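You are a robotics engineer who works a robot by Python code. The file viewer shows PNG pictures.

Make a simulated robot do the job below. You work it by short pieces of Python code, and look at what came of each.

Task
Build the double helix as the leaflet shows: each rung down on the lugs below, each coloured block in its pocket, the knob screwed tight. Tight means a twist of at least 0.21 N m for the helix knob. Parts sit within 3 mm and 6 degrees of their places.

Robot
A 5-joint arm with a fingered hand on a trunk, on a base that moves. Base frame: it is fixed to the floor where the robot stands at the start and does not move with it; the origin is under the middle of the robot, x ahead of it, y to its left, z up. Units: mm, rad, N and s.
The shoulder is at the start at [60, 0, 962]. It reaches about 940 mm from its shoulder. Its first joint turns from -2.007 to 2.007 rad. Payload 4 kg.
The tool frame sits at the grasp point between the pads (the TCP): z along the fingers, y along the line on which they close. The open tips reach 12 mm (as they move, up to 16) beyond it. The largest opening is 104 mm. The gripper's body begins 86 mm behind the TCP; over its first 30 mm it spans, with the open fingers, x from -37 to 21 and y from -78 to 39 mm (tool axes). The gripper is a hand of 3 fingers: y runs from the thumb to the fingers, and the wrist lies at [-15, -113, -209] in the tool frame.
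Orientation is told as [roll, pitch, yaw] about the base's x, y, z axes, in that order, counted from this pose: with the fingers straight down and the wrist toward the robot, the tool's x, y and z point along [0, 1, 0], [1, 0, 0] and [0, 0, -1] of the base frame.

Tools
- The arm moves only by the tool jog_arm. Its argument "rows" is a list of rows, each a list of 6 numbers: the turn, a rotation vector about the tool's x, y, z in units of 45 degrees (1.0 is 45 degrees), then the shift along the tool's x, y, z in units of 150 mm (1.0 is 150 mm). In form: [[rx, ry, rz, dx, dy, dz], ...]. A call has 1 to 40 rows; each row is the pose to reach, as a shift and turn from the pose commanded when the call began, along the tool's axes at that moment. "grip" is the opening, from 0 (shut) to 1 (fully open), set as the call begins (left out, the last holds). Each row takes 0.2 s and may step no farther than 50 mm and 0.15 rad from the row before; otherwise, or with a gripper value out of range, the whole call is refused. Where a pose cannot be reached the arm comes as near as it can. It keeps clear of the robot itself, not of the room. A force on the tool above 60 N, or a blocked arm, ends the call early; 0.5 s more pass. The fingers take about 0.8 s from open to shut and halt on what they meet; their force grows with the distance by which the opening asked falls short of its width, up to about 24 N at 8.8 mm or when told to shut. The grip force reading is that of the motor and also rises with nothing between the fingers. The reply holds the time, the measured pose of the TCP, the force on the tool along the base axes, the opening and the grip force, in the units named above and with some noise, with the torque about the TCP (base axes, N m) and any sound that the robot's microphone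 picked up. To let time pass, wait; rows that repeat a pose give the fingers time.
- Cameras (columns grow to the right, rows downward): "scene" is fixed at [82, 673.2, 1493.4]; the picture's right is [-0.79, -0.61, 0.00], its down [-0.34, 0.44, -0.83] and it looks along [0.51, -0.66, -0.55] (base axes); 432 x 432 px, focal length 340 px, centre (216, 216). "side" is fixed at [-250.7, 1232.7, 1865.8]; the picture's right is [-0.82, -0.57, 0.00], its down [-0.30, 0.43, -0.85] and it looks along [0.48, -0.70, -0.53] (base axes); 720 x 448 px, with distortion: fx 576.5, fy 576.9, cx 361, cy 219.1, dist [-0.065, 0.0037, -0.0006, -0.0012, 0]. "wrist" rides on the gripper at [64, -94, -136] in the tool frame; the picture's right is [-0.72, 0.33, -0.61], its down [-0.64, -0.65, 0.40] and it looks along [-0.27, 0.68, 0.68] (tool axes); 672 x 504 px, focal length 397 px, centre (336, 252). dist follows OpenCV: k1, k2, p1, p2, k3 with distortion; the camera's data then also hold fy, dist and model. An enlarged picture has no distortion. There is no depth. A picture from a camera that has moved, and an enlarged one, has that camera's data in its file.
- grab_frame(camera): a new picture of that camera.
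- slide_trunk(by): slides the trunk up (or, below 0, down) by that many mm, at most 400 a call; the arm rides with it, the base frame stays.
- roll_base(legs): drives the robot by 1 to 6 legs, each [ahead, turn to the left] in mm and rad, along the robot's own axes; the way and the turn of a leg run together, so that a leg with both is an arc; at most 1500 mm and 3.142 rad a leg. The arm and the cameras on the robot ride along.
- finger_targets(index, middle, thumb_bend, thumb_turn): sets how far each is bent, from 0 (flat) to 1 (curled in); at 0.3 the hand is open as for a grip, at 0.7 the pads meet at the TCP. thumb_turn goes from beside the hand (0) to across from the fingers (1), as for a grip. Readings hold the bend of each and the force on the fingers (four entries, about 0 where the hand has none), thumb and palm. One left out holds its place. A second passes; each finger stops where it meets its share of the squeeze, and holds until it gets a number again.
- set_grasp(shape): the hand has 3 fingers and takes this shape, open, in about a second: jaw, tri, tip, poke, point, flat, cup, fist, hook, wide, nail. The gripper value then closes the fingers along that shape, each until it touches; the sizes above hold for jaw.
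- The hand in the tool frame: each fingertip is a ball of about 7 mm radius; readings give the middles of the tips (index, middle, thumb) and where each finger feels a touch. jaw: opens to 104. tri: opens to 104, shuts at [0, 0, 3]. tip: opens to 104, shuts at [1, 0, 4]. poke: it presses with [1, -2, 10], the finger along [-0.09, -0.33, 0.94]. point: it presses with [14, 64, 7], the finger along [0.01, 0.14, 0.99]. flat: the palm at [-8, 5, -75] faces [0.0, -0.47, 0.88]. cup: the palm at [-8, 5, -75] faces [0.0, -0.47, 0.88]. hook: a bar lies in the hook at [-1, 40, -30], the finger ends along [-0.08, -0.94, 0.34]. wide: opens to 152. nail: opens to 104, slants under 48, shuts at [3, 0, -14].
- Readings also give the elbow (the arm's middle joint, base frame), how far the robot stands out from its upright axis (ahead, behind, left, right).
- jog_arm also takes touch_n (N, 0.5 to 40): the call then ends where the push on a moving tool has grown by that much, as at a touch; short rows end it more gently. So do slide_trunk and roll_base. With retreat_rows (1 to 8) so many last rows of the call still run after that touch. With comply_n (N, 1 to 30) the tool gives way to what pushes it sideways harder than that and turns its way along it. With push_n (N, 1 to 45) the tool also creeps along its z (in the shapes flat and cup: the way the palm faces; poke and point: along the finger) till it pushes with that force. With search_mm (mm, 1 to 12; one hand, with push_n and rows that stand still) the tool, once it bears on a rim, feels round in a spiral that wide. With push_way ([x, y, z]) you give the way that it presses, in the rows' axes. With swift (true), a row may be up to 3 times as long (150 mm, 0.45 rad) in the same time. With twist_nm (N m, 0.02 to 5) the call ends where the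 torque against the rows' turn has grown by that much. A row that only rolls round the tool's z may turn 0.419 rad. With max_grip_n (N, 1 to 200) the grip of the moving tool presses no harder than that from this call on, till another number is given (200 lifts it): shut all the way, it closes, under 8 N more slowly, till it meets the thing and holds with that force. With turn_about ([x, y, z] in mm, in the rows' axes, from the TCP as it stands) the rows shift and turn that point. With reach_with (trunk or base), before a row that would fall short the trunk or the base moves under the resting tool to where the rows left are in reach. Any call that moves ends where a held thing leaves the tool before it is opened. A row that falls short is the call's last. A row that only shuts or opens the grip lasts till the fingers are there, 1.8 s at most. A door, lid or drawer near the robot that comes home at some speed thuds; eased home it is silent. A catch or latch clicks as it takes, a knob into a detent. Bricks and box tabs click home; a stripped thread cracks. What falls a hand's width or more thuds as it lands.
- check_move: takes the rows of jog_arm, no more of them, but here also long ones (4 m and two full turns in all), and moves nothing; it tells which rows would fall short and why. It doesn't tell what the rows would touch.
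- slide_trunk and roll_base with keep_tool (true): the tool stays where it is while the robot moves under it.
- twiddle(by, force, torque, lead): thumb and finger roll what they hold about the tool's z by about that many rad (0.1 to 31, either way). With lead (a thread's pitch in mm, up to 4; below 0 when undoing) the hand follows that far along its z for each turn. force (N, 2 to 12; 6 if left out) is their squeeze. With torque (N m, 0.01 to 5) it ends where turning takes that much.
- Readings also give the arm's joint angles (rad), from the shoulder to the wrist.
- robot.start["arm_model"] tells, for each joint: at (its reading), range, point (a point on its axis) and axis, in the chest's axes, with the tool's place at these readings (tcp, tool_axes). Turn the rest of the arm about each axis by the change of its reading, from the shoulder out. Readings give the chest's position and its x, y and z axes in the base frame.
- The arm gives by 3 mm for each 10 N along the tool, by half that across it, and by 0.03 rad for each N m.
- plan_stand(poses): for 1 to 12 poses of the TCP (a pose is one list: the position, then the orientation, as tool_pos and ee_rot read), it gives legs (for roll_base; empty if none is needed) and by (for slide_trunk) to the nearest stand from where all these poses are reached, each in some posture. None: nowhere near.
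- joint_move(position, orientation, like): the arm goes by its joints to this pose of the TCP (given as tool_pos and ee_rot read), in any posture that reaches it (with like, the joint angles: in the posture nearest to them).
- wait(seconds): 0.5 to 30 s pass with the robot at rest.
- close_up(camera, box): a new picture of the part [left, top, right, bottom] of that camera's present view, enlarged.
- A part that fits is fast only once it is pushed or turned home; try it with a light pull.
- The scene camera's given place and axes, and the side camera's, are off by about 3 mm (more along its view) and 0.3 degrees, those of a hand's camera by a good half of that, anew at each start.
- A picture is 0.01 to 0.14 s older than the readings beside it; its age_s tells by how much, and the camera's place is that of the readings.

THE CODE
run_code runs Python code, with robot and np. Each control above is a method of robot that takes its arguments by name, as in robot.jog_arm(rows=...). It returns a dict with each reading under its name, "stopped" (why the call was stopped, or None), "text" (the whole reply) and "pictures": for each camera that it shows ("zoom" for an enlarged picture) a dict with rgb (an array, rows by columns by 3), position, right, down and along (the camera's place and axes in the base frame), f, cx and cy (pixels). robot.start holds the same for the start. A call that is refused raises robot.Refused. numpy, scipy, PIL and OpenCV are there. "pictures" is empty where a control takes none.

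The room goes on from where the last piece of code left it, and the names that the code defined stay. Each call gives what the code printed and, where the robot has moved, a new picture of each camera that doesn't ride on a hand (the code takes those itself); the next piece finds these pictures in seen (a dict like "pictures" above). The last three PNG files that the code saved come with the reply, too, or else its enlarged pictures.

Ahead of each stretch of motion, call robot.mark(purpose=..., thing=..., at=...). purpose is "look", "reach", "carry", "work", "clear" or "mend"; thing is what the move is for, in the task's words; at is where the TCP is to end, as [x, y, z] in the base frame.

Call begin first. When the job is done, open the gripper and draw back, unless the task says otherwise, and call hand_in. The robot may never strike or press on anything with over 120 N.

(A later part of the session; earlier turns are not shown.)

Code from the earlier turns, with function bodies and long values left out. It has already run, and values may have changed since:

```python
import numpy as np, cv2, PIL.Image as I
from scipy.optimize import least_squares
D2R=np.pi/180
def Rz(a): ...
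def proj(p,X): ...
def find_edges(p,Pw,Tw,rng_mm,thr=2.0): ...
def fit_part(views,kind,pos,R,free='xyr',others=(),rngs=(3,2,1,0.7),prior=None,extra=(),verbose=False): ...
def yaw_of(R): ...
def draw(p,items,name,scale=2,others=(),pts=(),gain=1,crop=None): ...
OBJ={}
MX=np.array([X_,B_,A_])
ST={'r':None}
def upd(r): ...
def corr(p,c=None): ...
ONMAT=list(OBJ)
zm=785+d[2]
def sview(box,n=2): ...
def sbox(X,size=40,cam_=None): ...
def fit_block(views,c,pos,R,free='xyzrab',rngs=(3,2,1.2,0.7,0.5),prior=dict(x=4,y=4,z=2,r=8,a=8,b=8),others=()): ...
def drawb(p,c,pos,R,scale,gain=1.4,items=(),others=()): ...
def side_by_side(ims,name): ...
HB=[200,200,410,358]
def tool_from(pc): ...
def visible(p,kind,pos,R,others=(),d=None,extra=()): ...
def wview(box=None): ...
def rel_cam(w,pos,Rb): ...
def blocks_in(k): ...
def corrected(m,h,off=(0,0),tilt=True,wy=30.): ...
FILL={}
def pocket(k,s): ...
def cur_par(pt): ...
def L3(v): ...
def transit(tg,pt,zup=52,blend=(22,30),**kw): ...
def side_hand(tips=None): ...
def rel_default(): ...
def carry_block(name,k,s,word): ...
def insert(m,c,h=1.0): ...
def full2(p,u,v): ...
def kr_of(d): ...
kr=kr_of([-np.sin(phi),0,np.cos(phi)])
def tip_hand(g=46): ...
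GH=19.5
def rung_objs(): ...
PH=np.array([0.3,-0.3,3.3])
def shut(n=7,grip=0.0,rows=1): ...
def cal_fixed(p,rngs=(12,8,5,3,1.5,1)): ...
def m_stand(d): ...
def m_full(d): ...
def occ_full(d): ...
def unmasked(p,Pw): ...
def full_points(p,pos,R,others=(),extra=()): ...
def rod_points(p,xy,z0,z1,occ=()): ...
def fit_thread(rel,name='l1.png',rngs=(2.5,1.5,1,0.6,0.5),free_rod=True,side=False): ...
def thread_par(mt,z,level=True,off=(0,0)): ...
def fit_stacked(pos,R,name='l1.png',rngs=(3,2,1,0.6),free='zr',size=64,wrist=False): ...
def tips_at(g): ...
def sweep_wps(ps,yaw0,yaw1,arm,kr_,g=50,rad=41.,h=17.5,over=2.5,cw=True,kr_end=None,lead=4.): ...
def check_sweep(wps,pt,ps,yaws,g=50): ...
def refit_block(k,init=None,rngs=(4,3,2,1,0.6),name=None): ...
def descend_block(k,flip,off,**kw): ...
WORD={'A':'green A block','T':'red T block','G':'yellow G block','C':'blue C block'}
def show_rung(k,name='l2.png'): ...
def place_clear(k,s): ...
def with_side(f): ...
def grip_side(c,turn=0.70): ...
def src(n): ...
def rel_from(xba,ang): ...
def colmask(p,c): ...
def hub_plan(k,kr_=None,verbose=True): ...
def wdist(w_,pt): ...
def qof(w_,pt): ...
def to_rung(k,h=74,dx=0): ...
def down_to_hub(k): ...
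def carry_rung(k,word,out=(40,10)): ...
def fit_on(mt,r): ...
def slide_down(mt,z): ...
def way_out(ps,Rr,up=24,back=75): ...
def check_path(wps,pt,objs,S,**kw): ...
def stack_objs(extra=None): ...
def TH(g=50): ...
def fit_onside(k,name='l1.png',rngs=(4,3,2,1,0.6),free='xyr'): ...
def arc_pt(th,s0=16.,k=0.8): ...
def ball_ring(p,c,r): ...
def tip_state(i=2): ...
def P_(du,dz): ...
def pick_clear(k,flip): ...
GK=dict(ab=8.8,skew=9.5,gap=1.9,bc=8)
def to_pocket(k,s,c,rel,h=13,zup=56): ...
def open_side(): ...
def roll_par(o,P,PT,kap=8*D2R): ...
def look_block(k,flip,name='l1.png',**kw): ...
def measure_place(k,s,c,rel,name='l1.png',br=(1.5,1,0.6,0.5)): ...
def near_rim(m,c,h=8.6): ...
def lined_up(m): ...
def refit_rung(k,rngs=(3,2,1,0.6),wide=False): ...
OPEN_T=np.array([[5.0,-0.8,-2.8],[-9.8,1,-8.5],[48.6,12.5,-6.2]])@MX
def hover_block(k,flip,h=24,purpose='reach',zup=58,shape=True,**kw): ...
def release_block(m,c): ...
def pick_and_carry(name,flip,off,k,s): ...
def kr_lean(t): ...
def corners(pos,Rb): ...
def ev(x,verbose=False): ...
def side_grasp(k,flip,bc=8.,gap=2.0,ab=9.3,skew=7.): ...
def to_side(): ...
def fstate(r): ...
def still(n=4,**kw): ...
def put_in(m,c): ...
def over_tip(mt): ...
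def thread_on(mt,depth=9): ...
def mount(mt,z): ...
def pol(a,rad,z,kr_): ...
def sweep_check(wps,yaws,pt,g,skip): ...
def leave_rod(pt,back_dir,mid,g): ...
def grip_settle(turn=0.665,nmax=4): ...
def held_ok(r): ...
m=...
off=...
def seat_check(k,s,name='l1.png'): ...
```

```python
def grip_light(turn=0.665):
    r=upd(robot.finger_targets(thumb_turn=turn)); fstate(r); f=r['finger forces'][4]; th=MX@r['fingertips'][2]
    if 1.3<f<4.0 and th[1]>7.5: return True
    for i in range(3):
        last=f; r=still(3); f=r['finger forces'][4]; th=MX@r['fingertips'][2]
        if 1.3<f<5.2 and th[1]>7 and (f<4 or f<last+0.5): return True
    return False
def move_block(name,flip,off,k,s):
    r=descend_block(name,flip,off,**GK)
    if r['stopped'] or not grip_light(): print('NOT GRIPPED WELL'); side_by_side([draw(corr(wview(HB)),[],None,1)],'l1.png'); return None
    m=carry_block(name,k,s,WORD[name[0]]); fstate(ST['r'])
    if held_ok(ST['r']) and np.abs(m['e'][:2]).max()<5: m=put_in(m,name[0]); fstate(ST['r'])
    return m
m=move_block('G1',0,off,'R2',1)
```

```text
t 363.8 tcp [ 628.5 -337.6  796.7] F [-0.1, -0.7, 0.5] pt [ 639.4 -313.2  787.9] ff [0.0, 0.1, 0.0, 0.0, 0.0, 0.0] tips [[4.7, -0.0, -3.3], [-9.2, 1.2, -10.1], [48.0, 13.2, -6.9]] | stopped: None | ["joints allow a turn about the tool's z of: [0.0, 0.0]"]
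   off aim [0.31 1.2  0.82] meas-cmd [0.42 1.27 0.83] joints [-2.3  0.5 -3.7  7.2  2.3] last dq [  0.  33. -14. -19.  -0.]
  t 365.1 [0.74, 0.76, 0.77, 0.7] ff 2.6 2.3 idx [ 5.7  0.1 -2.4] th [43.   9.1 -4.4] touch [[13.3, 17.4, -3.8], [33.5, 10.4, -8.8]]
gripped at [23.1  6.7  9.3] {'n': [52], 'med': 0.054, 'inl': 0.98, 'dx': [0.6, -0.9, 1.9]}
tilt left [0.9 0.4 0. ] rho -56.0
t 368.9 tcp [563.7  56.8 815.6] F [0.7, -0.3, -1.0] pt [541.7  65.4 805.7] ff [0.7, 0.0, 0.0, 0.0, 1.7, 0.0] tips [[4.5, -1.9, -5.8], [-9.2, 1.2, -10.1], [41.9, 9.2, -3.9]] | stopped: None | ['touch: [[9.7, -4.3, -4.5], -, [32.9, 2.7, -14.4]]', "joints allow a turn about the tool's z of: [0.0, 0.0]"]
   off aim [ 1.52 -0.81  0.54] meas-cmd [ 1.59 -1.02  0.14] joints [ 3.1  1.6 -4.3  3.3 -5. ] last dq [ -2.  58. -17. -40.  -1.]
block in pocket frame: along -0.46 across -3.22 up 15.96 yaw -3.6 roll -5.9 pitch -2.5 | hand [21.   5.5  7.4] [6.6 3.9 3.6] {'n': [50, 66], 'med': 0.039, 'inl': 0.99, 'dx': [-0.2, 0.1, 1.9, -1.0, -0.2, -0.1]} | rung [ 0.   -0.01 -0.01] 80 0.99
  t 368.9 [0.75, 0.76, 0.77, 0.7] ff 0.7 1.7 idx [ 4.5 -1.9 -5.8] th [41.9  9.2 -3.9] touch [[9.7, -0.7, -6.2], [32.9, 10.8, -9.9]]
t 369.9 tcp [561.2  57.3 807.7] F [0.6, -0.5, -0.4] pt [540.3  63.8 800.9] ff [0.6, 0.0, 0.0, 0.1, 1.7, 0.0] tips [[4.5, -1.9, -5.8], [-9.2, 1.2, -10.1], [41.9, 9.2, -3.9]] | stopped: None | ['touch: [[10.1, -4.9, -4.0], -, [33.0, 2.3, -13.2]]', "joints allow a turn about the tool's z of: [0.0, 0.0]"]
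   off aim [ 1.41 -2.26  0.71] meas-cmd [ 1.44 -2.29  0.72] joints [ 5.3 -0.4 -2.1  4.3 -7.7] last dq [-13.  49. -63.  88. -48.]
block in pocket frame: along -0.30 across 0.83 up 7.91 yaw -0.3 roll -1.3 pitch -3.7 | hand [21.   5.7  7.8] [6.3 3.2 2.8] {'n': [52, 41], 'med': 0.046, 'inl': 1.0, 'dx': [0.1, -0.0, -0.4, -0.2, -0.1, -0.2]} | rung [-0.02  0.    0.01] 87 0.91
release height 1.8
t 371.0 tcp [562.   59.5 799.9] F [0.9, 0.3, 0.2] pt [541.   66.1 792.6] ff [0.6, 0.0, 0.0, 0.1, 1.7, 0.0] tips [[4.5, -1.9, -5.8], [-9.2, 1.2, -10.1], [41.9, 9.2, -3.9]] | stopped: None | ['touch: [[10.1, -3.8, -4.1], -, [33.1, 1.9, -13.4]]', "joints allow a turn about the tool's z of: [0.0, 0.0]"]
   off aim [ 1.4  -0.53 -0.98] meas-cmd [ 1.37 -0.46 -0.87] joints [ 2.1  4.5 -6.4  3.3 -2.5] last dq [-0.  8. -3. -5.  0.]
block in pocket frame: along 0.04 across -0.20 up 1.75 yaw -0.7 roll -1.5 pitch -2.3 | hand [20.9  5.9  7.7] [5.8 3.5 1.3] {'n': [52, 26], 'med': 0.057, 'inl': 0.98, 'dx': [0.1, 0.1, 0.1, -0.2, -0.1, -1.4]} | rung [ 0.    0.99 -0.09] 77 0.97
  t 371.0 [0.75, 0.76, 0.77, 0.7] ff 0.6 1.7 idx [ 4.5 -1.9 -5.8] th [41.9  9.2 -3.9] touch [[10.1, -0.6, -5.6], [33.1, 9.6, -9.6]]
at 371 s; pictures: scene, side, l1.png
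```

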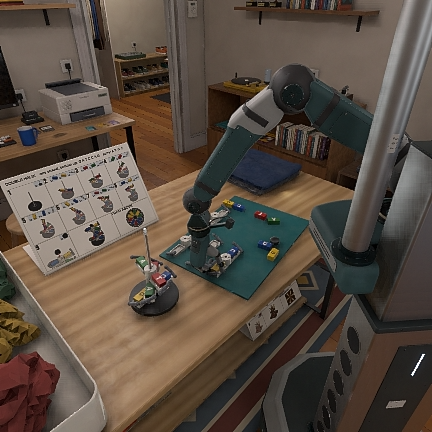

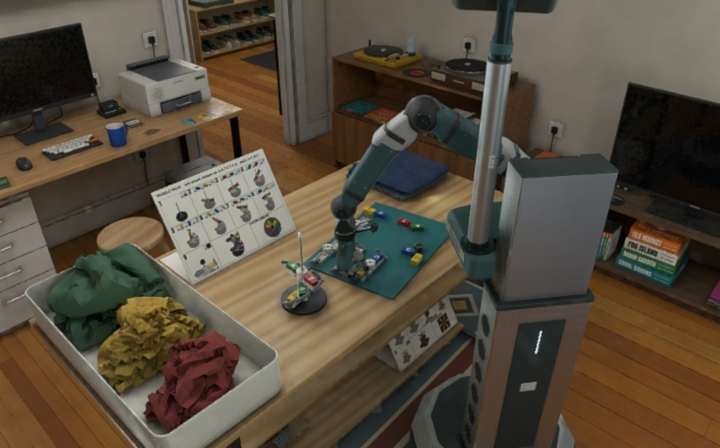

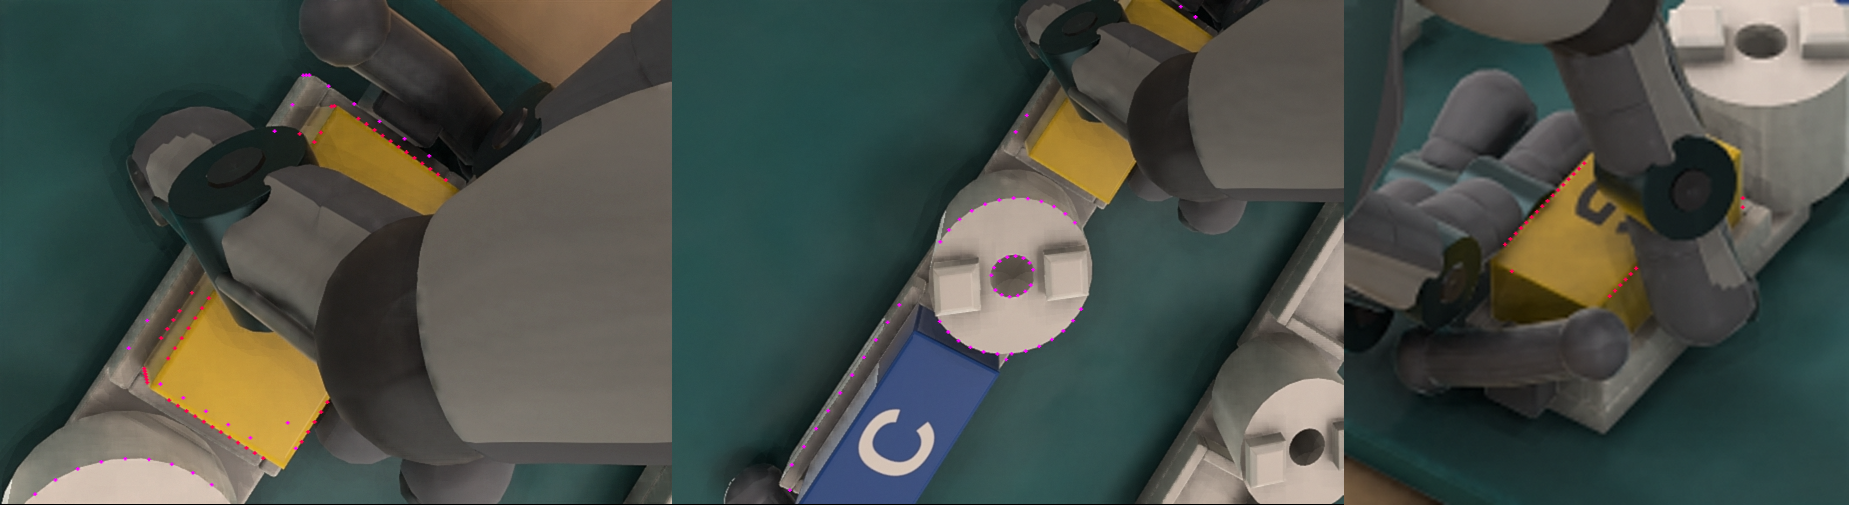

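```python
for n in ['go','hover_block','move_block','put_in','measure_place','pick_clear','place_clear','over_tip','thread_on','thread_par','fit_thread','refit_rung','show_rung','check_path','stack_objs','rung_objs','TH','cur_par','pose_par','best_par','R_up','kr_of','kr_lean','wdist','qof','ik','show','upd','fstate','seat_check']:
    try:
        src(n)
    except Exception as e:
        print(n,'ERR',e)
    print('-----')
print(kr,np.degrees(kr),PH,GH,GK,OPEN_T,ONMAT,FILL)
print(ST['r']['text'])
```

```text
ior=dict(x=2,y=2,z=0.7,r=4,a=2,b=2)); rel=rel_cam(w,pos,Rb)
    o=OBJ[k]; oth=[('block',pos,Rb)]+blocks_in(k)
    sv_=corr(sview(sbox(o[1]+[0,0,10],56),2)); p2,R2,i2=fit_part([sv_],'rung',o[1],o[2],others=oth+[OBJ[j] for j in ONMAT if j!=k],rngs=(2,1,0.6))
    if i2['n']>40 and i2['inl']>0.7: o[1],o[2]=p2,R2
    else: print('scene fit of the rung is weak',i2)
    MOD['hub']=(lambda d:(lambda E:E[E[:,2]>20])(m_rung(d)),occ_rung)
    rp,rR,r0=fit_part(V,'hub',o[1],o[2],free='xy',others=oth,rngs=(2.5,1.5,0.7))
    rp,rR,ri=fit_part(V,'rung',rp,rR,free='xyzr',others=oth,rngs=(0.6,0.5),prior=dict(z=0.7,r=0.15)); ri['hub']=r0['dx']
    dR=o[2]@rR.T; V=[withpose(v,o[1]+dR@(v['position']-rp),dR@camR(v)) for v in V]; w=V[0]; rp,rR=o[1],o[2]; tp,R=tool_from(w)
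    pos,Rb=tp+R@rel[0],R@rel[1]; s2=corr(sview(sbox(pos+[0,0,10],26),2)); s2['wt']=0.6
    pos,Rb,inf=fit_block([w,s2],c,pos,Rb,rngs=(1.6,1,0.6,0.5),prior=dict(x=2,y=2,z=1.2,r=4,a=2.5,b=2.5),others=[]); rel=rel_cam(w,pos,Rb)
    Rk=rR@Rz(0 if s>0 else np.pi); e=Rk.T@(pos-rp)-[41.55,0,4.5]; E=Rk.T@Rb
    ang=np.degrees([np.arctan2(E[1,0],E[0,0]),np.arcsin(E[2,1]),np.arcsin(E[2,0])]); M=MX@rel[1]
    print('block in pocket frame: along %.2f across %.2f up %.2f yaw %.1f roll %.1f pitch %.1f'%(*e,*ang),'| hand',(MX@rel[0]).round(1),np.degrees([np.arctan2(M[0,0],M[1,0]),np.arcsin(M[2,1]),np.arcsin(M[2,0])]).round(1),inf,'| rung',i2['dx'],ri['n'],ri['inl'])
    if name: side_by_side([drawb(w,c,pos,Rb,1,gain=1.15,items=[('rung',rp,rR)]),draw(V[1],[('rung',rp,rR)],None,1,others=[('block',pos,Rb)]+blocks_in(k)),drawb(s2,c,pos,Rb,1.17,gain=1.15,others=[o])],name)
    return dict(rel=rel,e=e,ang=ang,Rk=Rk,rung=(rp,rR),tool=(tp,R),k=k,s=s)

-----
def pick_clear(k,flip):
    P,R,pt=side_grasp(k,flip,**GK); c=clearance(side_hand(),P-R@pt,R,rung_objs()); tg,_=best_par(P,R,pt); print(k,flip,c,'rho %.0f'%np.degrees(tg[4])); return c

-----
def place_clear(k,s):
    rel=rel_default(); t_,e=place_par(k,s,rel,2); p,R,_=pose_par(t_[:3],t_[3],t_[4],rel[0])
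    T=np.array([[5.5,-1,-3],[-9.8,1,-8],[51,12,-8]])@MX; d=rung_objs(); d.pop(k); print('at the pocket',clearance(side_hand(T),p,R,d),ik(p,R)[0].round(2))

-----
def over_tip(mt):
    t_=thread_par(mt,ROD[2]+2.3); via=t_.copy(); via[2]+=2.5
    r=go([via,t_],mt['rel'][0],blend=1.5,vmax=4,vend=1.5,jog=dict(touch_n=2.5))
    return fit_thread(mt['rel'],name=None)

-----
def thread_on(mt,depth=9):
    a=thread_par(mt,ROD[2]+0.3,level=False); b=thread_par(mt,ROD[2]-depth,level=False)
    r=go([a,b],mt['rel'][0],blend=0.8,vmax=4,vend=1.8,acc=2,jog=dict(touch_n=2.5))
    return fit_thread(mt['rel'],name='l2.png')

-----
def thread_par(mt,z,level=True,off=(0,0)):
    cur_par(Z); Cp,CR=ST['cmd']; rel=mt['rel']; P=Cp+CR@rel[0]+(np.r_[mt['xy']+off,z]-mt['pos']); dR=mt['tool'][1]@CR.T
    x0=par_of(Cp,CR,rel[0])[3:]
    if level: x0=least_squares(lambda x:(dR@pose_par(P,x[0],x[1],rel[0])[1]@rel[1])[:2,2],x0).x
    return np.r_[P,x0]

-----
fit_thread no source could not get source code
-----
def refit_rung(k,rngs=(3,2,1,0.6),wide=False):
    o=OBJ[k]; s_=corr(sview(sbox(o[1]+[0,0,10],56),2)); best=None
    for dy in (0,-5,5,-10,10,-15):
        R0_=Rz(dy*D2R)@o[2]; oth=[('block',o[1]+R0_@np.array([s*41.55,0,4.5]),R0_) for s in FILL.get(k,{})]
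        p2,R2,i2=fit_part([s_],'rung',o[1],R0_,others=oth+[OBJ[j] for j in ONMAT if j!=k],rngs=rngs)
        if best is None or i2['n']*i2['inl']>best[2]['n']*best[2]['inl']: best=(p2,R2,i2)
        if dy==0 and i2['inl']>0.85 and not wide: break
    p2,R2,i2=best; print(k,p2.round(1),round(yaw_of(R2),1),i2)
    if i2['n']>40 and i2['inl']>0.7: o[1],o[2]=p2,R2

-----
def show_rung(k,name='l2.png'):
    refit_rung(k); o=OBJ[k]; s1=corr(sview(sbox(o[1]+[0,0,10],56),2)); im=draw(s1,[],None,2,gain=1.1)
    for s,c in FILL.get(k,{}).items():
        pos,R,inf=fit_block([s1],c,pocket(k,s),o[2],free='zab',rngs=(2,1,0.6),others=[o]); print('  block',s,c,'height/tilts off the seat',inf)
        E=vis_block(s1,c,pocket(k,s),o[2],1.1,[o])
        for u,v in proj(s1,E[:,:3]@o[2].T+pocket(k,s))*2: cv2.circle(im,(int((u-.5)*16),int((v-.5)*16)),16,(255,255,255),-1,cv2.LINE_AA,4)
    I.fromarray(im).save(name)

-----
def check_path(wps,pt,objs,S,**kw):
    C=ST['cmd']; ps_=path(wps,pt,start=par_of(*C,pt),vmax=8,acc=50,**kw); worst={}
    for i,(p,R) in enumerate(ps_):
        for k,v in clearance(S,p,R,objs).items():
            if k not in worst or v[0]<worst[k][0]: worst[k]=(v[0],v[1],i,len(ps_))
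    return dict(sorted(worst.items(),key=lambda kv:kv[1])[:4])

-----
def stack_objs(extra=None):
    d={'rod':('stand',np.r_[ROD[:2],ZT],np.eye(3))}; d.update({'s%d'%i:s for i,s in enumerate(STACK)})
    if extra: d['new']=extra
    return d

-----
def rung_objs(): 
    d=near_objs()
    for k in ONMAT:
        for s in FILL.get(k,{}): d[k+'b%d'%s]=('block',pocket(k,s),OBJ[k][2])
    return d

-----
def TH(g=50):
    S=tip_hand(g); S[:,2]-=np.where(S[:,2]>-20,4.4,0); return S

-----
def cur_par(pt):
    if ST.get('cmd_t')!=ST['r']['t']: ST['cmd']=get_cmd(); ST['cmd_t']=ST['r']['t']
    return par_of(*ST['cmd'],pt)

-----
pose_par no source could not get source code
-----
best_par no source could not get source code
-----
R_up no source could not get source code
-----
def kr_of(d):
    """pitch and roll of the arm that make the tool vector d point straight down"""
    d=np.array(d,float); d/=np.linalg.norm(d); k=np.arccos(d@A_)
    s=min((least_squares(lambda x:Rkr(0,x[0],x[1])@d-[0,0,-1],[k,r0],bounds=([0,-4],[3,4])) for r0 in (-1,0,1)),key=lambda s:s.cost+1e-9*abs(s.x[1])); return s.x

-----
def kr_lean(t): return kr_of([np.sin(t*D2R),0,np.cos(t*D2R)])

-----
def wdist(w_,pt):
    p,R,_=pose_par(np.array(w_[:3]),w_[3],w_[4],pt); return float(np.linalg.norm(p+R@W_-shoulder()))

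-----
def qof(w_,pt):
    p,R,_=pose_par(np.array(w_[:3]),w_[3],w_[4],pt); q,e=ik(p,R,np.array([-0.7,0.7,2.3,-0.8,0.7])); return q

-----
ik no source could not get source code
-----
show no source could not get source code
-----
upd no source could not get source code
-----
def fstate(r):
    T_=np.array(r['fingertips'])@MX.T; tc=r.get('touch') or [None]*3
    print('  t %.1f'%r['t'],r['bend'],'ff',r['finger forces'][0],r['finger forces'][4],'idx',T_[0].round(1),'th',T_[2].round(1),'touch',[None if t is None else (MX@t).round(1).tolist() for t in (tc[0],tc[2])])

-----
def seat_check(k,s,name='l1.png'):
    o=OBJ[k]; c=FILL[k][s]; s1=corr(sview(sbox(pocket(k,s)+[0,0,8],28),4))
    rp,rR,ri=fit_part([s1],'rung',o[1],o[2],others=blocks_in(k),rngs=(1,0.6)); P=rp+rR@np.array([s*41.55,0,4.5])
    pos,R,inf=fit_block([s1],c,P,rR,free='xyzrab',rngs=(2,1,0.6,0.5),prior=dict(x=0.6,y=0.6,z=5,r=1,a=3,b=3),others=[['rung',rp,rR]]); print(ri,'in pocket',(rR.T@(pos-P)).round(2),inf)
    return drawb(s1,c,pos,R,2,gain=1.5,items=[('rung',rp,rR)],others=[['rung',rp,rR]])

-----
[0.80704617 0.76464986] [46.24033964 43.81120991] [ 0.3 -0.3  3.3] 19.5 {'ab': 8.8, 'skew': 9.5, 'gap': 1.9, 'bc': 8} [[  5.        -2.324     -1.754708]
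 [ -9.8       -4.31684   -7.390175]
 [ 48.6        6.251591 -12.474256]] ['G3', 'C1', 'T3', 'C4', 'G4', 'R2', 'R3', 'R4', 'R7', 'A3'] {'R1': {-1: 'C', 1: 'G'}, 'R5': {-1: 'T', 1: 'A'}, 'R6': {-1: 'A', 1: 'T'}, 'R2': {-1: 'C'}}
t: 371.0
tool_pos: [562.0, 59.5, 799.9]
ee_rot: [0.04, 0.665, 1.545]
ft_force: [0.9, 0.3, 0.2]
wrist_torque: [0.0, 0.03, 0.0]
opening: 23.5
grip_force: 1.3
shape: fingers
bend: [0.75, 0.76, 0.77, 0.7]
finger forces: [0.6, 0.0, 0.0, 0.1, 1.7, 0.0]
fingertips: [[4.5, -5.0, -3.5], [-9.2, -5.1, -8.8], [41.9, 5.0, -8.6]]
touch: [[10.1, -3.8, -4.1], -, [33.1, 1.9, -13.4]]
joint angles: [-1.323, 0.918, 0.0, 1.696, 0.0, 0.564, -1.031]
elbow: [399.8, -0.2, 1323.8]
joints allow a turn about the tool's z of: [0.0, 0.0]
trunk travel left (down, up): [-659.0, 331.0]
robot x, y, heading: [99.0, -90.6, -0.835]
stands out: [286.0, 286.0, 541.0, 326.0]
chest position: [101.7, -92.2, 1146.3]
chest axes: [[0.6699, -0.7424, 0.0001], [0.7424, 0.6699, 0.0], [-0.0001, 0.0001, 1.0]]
at 371 s; pictures: none, as the robot has not moved
```

```python
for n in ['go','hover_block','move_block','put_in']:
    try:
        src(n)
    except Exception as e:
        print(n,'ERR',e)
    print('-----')
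print({k:(v[0],v[1].round(1),round(yaw_of(v[2]),1)) for k,v in OBJ.items() if k in ONMAT})
print(m.keys(), m['e'], m['ang'])
```

```text
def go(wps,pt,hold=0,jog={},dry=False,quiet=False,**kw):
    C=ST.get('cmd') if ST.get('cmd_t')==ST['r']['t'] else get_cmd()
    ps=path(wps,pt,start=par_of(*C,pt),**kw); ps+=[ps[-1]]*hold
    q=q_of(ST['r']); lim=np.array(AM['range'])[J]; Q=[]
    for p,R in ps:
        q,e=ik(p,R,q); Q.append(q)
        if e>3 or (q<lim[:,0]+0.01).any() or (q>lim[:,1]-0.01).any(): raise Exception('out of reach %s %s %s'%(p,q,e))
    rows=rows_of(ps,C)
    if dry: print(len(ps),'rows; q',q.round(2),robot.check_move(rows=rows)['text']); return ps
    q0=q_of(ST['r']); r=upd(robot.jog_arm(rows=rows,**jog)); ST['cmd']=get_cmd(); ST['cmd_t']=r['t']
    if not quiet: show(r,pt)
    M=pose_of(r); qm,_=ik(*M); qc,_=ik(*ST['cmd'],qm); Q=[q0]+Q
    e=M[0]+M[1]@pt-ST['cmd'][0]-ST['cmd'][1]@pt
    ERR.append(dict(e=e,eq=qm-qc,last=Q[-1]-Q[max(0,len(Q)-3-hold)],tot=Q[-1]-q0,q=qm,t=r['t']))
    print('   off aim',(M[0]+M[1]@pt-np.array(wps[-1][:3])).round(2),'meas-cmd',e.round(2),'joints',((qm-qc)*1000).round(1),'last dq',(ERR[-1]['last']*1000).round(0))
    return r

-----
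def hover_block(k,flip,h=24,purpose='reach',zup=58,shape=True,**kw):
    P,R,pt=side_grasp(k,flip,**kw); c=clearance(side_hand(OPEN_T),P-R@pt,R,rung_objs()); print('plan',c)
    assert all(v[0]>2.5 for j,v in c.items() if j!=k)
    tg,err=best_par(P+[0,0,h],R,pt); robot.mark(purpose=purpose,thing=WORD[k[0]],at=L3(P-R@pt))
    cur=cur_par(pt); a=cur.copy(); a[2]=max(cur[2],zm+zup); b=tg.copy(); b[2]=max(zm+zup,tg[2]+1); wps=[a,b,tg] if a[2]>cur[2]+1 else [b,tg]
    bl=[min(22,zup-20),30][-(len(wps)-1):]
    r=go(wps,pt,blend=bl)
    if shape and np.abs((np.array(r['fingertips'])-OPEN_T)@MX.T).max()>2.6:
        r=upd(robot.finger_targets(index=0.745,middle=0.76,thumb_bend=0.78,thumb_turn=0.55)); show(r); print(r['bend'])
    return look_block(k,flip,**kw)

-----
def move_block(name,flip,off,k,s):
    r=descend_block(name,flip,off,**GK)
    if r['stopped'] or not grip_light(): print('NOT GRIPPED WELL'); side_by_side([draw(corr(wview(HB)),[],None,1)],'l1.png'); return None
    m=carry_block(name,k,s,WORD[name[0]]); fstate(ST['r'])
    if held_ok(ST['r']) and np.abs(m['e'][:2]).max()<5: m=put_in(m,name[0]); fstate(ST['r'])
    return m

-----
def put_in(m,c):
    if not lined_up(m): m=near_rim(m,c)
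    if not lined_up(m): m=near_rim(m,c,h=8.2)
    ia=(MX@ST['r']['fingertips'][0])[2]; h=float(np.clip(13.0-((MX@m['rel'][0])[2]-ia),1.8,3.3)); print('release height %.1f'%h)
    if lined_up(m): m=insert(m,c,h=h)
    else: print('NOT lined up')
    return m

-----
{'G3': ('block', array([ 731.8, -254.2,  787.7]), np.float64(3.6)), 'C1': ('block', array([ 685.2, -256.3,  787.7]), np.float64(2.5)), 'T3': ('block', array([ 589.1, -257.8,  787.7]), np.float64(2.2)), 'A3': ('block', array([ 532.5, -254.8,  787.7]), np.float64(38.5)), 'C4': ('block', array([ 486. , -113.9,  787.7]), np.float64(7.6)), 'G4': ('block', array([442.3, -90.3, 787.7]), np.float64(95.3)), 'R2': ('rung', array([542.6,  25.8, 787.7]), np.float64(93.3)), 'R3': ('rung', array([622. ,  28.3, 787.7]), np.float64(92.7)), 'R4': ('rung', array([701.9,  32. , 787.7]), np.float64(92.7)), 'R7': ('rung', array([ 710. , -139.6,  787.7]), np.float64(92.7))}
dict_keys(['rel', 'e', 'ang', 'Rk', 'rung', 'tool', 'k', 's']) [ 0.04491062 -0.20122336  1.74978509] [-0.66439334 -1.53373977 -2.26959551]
at 371 s; pictures: none, as the robot has not moved
```

```python
ok=release_block(m,'G'); print(ok)
show_rung('R2')
P,p,R=hub_plan('R2')
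for dx in (0,10,20):
    b=np.r_[OBJ['R2'][1][:2]+[dx,0],zm+74,kr]; print(dx,wdist(b,PH),qof(b,PH).round(2))
print(wdist(np.r_[P,kr],PH))
```

```text
t 372.3 tcp [562.   60.1 802.7] F [0.08, -0.92, 4.75] ff [7.2, 0.1, 0.0, 0.0, 0.1, 0.1] tips [[5.5, -0.7, -3.4], [-9.2, 1.2, -10.1], [55.6, 12.1, -10.9]] | stopped: None | ['touch: [[8.7, 3.2, 2.1], -, -]']
[0.74, 0.76, 0.74, 0.56]
True
R2 [541.2  26.4 787.7] 94.8 {'n': 59, 'med': 0.057, 'inl': 0.8, 'dx': array([-1.41,  0.62,  1.49])}
  block -1 C height/tilts off the seat {'n': [72], 'med': 0.042, 'inl': 0.79, 'dx': [1.8, -0.7, -0.3]}
  block 1 G height/tilts off the seat {'n': [38], 'med': 0.03, 'inl': 0.98, 'dx': [0.6, 0.6, -0.3]}
R2 closing line azimuth -16.3 (rung 94.8) lands at 113.1 {'R2': (6.7, 18), 'R2b-1': (7.4, 44), 'R2b1': (12.7, 18)}
0 292.0013816663686 [-1.14  0.66  2.49 -0.82  0.76]
10 300.66000387483956 [-1.13  0.66  2.47 -0.79  0.76]
20 309.3841869055548 [-1.12  0.66  2.44 -0.77  0.76]
316.3968333076985
at 373 s; pictures: scene, side, l2.png
```

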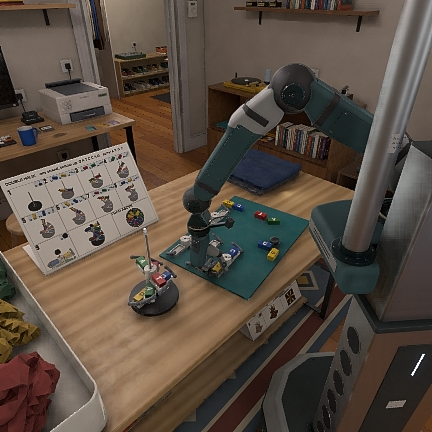

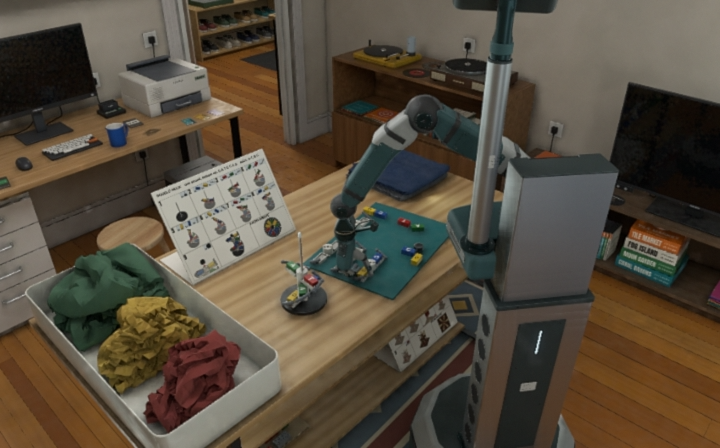

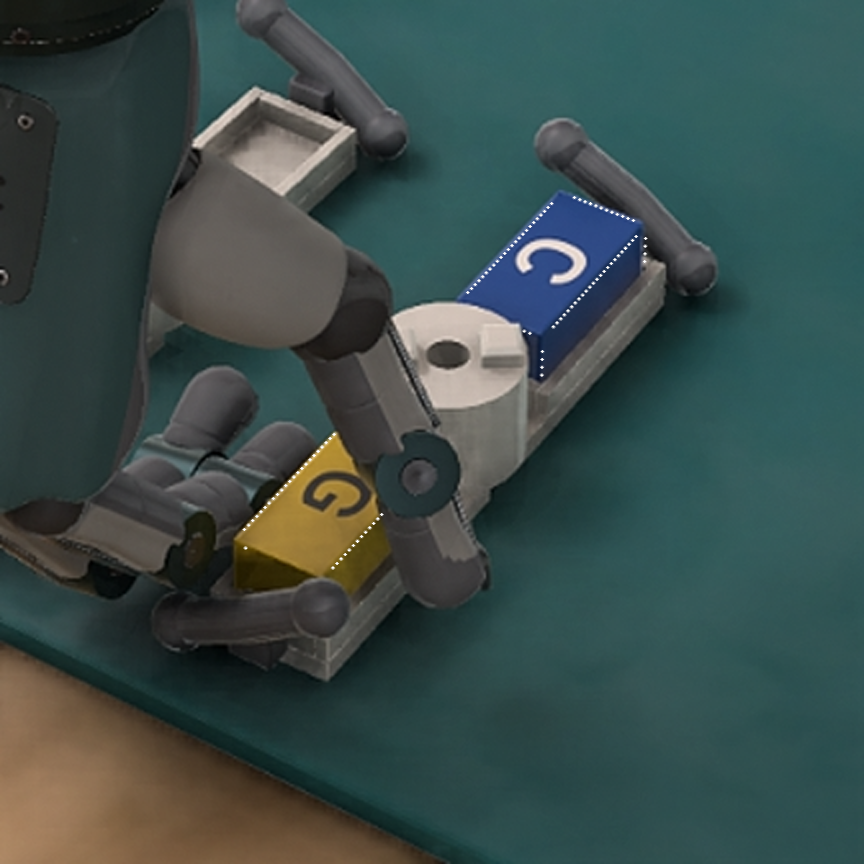

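```python
robot.mark(purpose='reach',thing='fourth rung',at=L3(p))
r=to_rung('R2')
refit_rung('R2',wide=True); show_rung('R2')
```

```text
t 377.4 tcp [540.   23.8 865. ] F [0.1, 0.9, 1.1] pt [540.2  25.7 862.3] ff [0.1, 0.0, 0.1, 0.0, 0.0, 0.0] tips [[5.8, -0.8, -2.8], [-9.2, 1.2, -10.1], [49.7, 8.2, -7.1]] | stopped: None | ["joints allow a turn about the tool's z of: [0.0, 0.0]"]
   off aim [-0.98 -0.67  0.61] meas-cmd [-1.09 -0.77 -0.08] joints [ 0.5 -1.1  3.1 -0.1  0.5] last dq [  4.  17.  15. -58.  55.]
R2 [540.6  26.7 787.7] 99.2 {'n': 81, 'med': 0.06, 'inl': 0.84, 'dx': array([-0.63,  0.33, -0.65])}
R2 [540.6  26.7 787.7] 95.0 {'n': 83, 'med': 0.061, 'inl': 0.8, 'dx': array([0.03, 0.02, 0.86])}
  block -1 C height/tilts off the seat {'n': [72], 'med': 0.048, 'inl': 0.79, 'dx': [1.9, -0.5, -0.3]}
  block 1 G height/tilts off the seat {'n': [81], 'med': 0.041, 'inl': 0.94, 'dx': [0.7, -0.6, 0.0]}
at 377 s; pictures: scene, side, l2.png
```

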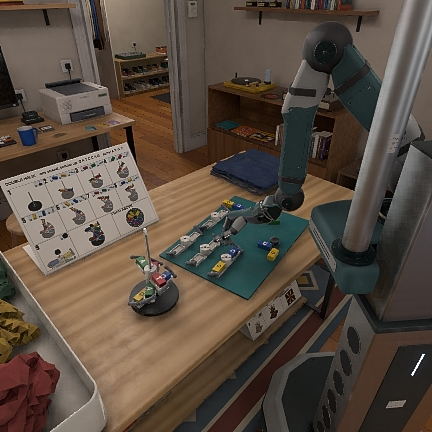

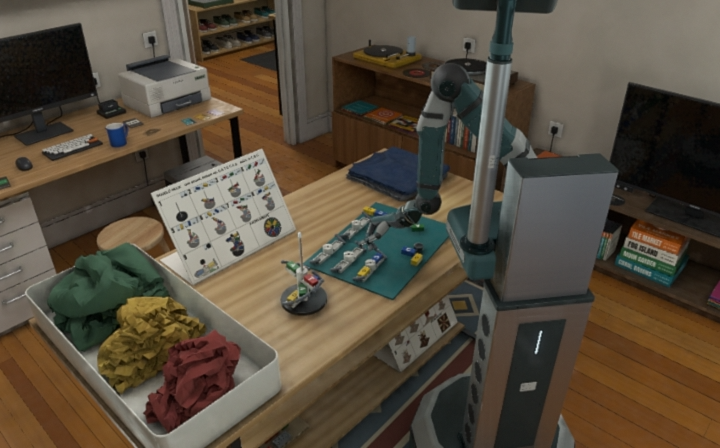

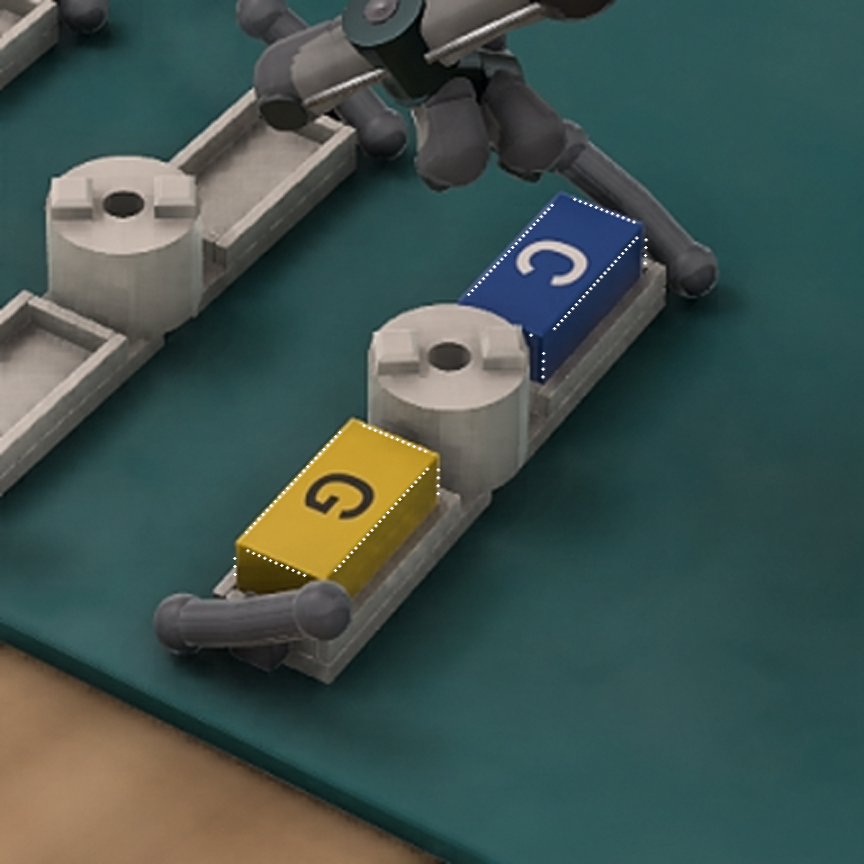

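```python
for i in range(2): refit_rung('R2',rngs=(2,1,0.6,0.5))
a=seat_check('R2',-1); b=seat_check('R2',1); side_by_side([a,b],'l1.png')
o=OBJ['R2']; s1=corr(sview(sbox(o[1]+[0,0,10],56),3)); I.fromarray(draw(s1,[o],None,2,others=blocks_in('R2'))).save('l2.png')
```

```text
R2 [540.5  26.7 787.7] 90.5 {'n': 82, 'med': 0.053, 'inl': 0.79, 'dx': array([-0.09, -0.04,  0.48])}
R2 [540.5  26.7 787.7] 86.9 {'n': 81, 'med': 0.056, 'inl': 0.83, 'dx': array([0.  , 0.01, 1.41])}
{'n': 55, 'med': 0.051, 'inl': 0.95, 'dx': array([ 0.01, -0.03,  0.51])} in pocket [0.08 0.18 1.  ] {'n': [28], 'med': 0.072, 'inl': 0.91, 'dx': [0.1, 0.0, 1.0, 2.6, 1.3, -0.2]}
{'n': 42, 'med': 0.047, 'inl': 0.95, 'dx': array([-0.  , -0.04,  0.42])} in pocket [-0.23  1.89  0.4 ] {'n': [26], 'med': 0.022, 'inl': 0.88, 'dx': [-0.7, -0.1, 0.3, 2.0, 5.5, 0.3]}
at 377 s; pictures: l1.png, l2.png
```

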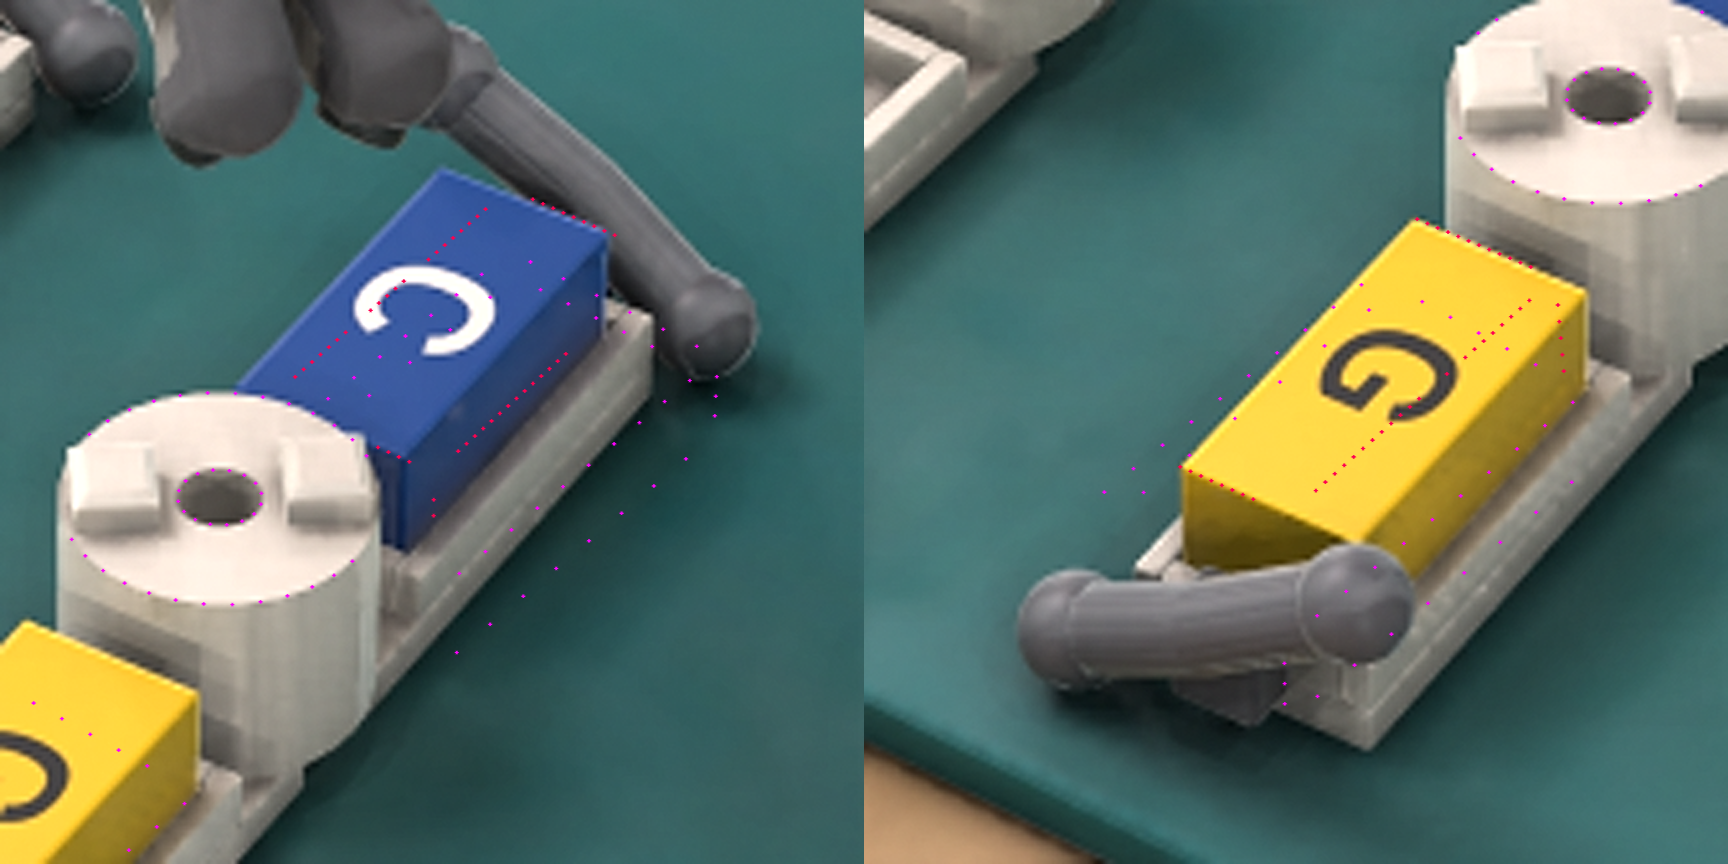

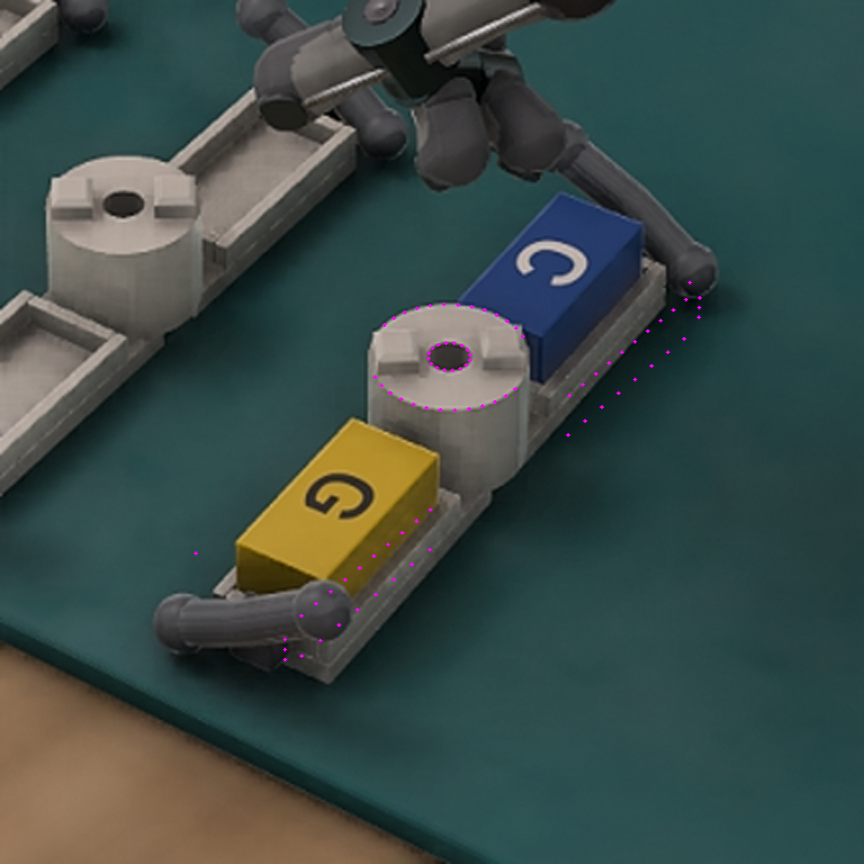

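```python
def refit_full(k,yaw=None,rngs=(3,2,1,0.6),name='l2.png'):
    o=OBJ[k]; pos0=o[1].copy(); R=o[2] if yaw is None else Rz(yaw*D2R)
    p=corr(sview(sbox(pos0+[0,0,8],64),3)); x=np.zeros(3)
    def un(x): return pos0+[x[0],x[1],0],Rz(x[2]*D2R)@R
    for rg in rngs:
        ps_,Rr_=un(x); P,T,wt=full_points(p,ps_,Rr_)
        q,n,ok,w,ppm=find_edges(p,P@Rr_.T+ps_,T@Rr_.T,rg); ob=(P[ok],q[ok],n[ok],(w*wt)[ok]/ppm)
        def res(x):
            a,b=un(x); r=((proj(p,ob[0]@b.T+a)-ob[1])*ob[2]).sum(1)*ob[3]; f=max(0.12,rg*0.25)
            return np.r_[np.sign(r)*f*np.sqrt(np.log1p((r/f)**2)),x*0.02]
        x=least_squares(res,x).x
    ps_,Rr_=un(x); r=res(x); print(k,ps_.round(2),'yaw %.1f'%yaw_of(Rr_),'n',len(r),'med %.2f'%np.median(np.abs(r)))
    o[1],o[2]=ps_,Rr_
    if name:
        im=draw(p,[],None,2,gain=1.2); P,_,_=full_points(p,ps_,Rr_)
        for u,v in proj(p,P@Rr_.T+ps_)*2: cv2.circle(im,(int((u-.5)*16),int((v-.5)*16)),18,(255,0,255),-1,cv2.LINE_AA,4)
        I.fromarray(im).save(name)
refit_full('R2',yaw=95.5); refit_full('R2',rngs=(1,0.6))
a=seat_check('R2',-1); b=seat_check('R2',1); side_by_side([a,b],'l1.png')
```

```text
R2 [540.71  26.7  787.67] yaw 95.0 n 183 med 0.11
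R2 [540.71  26.7  787.67] yaw 95.0 n 183 med 0.11
{'n': 64, 'med': 0.051, 'inl': 0.86, 'dx': array([-0.14, -0.02,  0.08])} in pocket [ 0.21 -0.58  0.98] {'n': [71], 'med': 0.025, 'inl': 0.97, 'dx': [0.4, 0.1, 1.0, 0.4, -0.7, -0.7]}
{'n': 49, 'med': 0.046, 'inl': 0.86, 'dx': array([-0.12, -0.04, -0.06])} in pocket [-0.07  0.05  0.7 ] {'n': [78], 'med': 0.02, 'inl': 0.98, 'dx': [-0.1, -0.1, 0.7, -0.1, -0.3, 0.0]}
at 377 s; pictures: l2.png, l1.png
```

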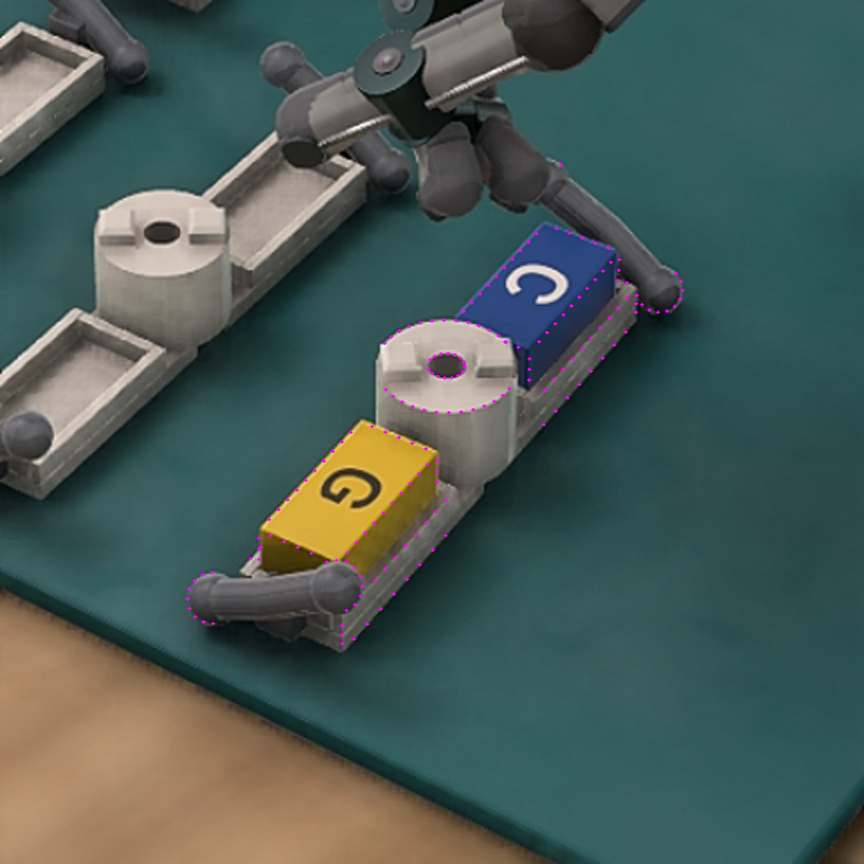

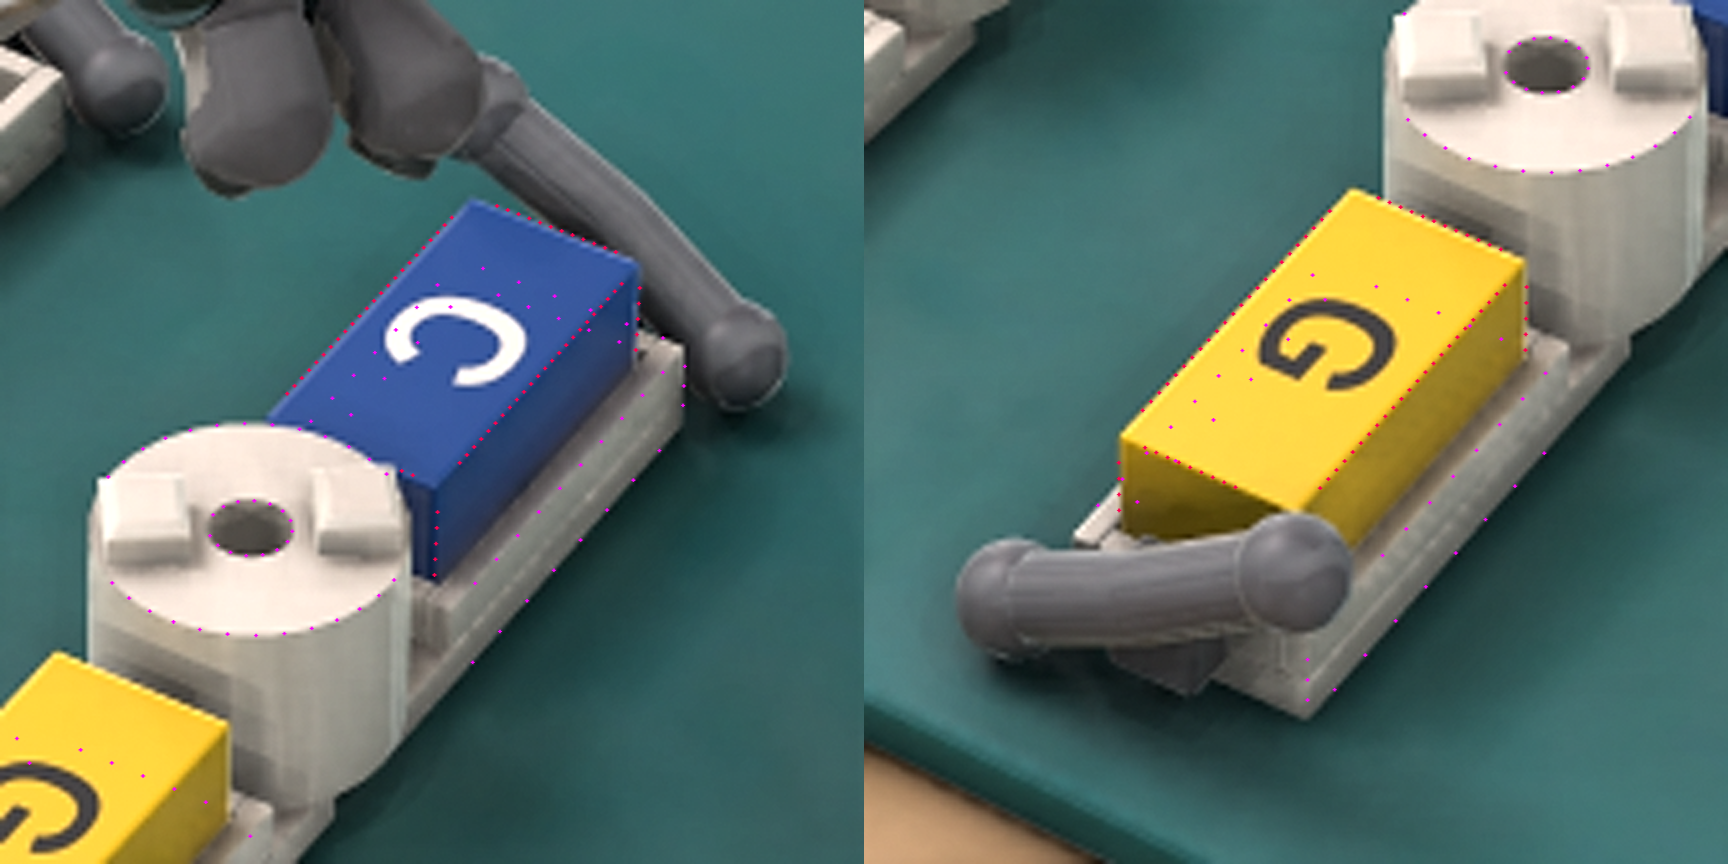

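```python
P,p,R=hub_plan('R2')
r=down_to_hub('R2')
if not r['stopped']:
    r=shut(7); refit_full('R2',rngs=(2,1,0.6))
    print(r['touch'])
```

```text
R2 closing line azimuth -16.3 (rung 95.0) lands at 113.2 {'R2': (6.7, 18), 'R2b-1': (7.4, 44), 'R2b1': (12.7, 18)}
t 378.3 tcp [540.2  23.8 864.9] F [0.5, 0.4, 0.9] ff [0.1, 0.1, 0.0, 0.0, 0.0, 0.1] tips [[-0.4, 57.1, 3.2], [-9.2, -5.1, -46.8], [1.2, -55.7, 2.8]] | stopped: None | []
t 381.3 tcp [541.1  25.3 811.3] F [-0.7, 0.1, -0.3] pt [541.3  27.2 808.6] ff [0.1, 0.1, 0.0, 0.0, 0.0, 0.1] tips [[0.4, 29.5, 4.1], [-9.2, -5.1, -46.8], [-0.2, -31.2, 3.8]] | stopped: None | ["joints allow a turn about the tool's z of: [0.0, 0.0]"]
   off aim [0.63 0.51 1.41] meas-cmd [-0.45  0.48  1.74] joints [-1.1 -9.   2.6 10.4 -2.9] last dq [ -0.  62. -27. -35.   0.]
t 383.0 tcp [541.1  25.1 811.7] F [-0.13, -0.15, 0.1] ff [6.8, 0.0, 0.0, 0.1, 6.8, 0.0] tips [[-0.2, 19.0, 4.2], [-8.4, -3.4, -50.7], [-0.3, -21.5, 3.3]] | stopped: None | ['touch: [[-0.6, 13.3, 4.6], -, [-0.3, -14.9, 2.8]]', "joints allow a turn about the tool's z of: [0.0, 0.0]"]
opening 22.8 grip 7.2
R2 [541.42  26.49 787.67] yaw 95.4 n 125 med 0.10
[[-0.6, 13.3, 4.6], None, [-0.3, -14.9, 2.8]]
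at 383 s; pictures: scene, side, l2.png
```

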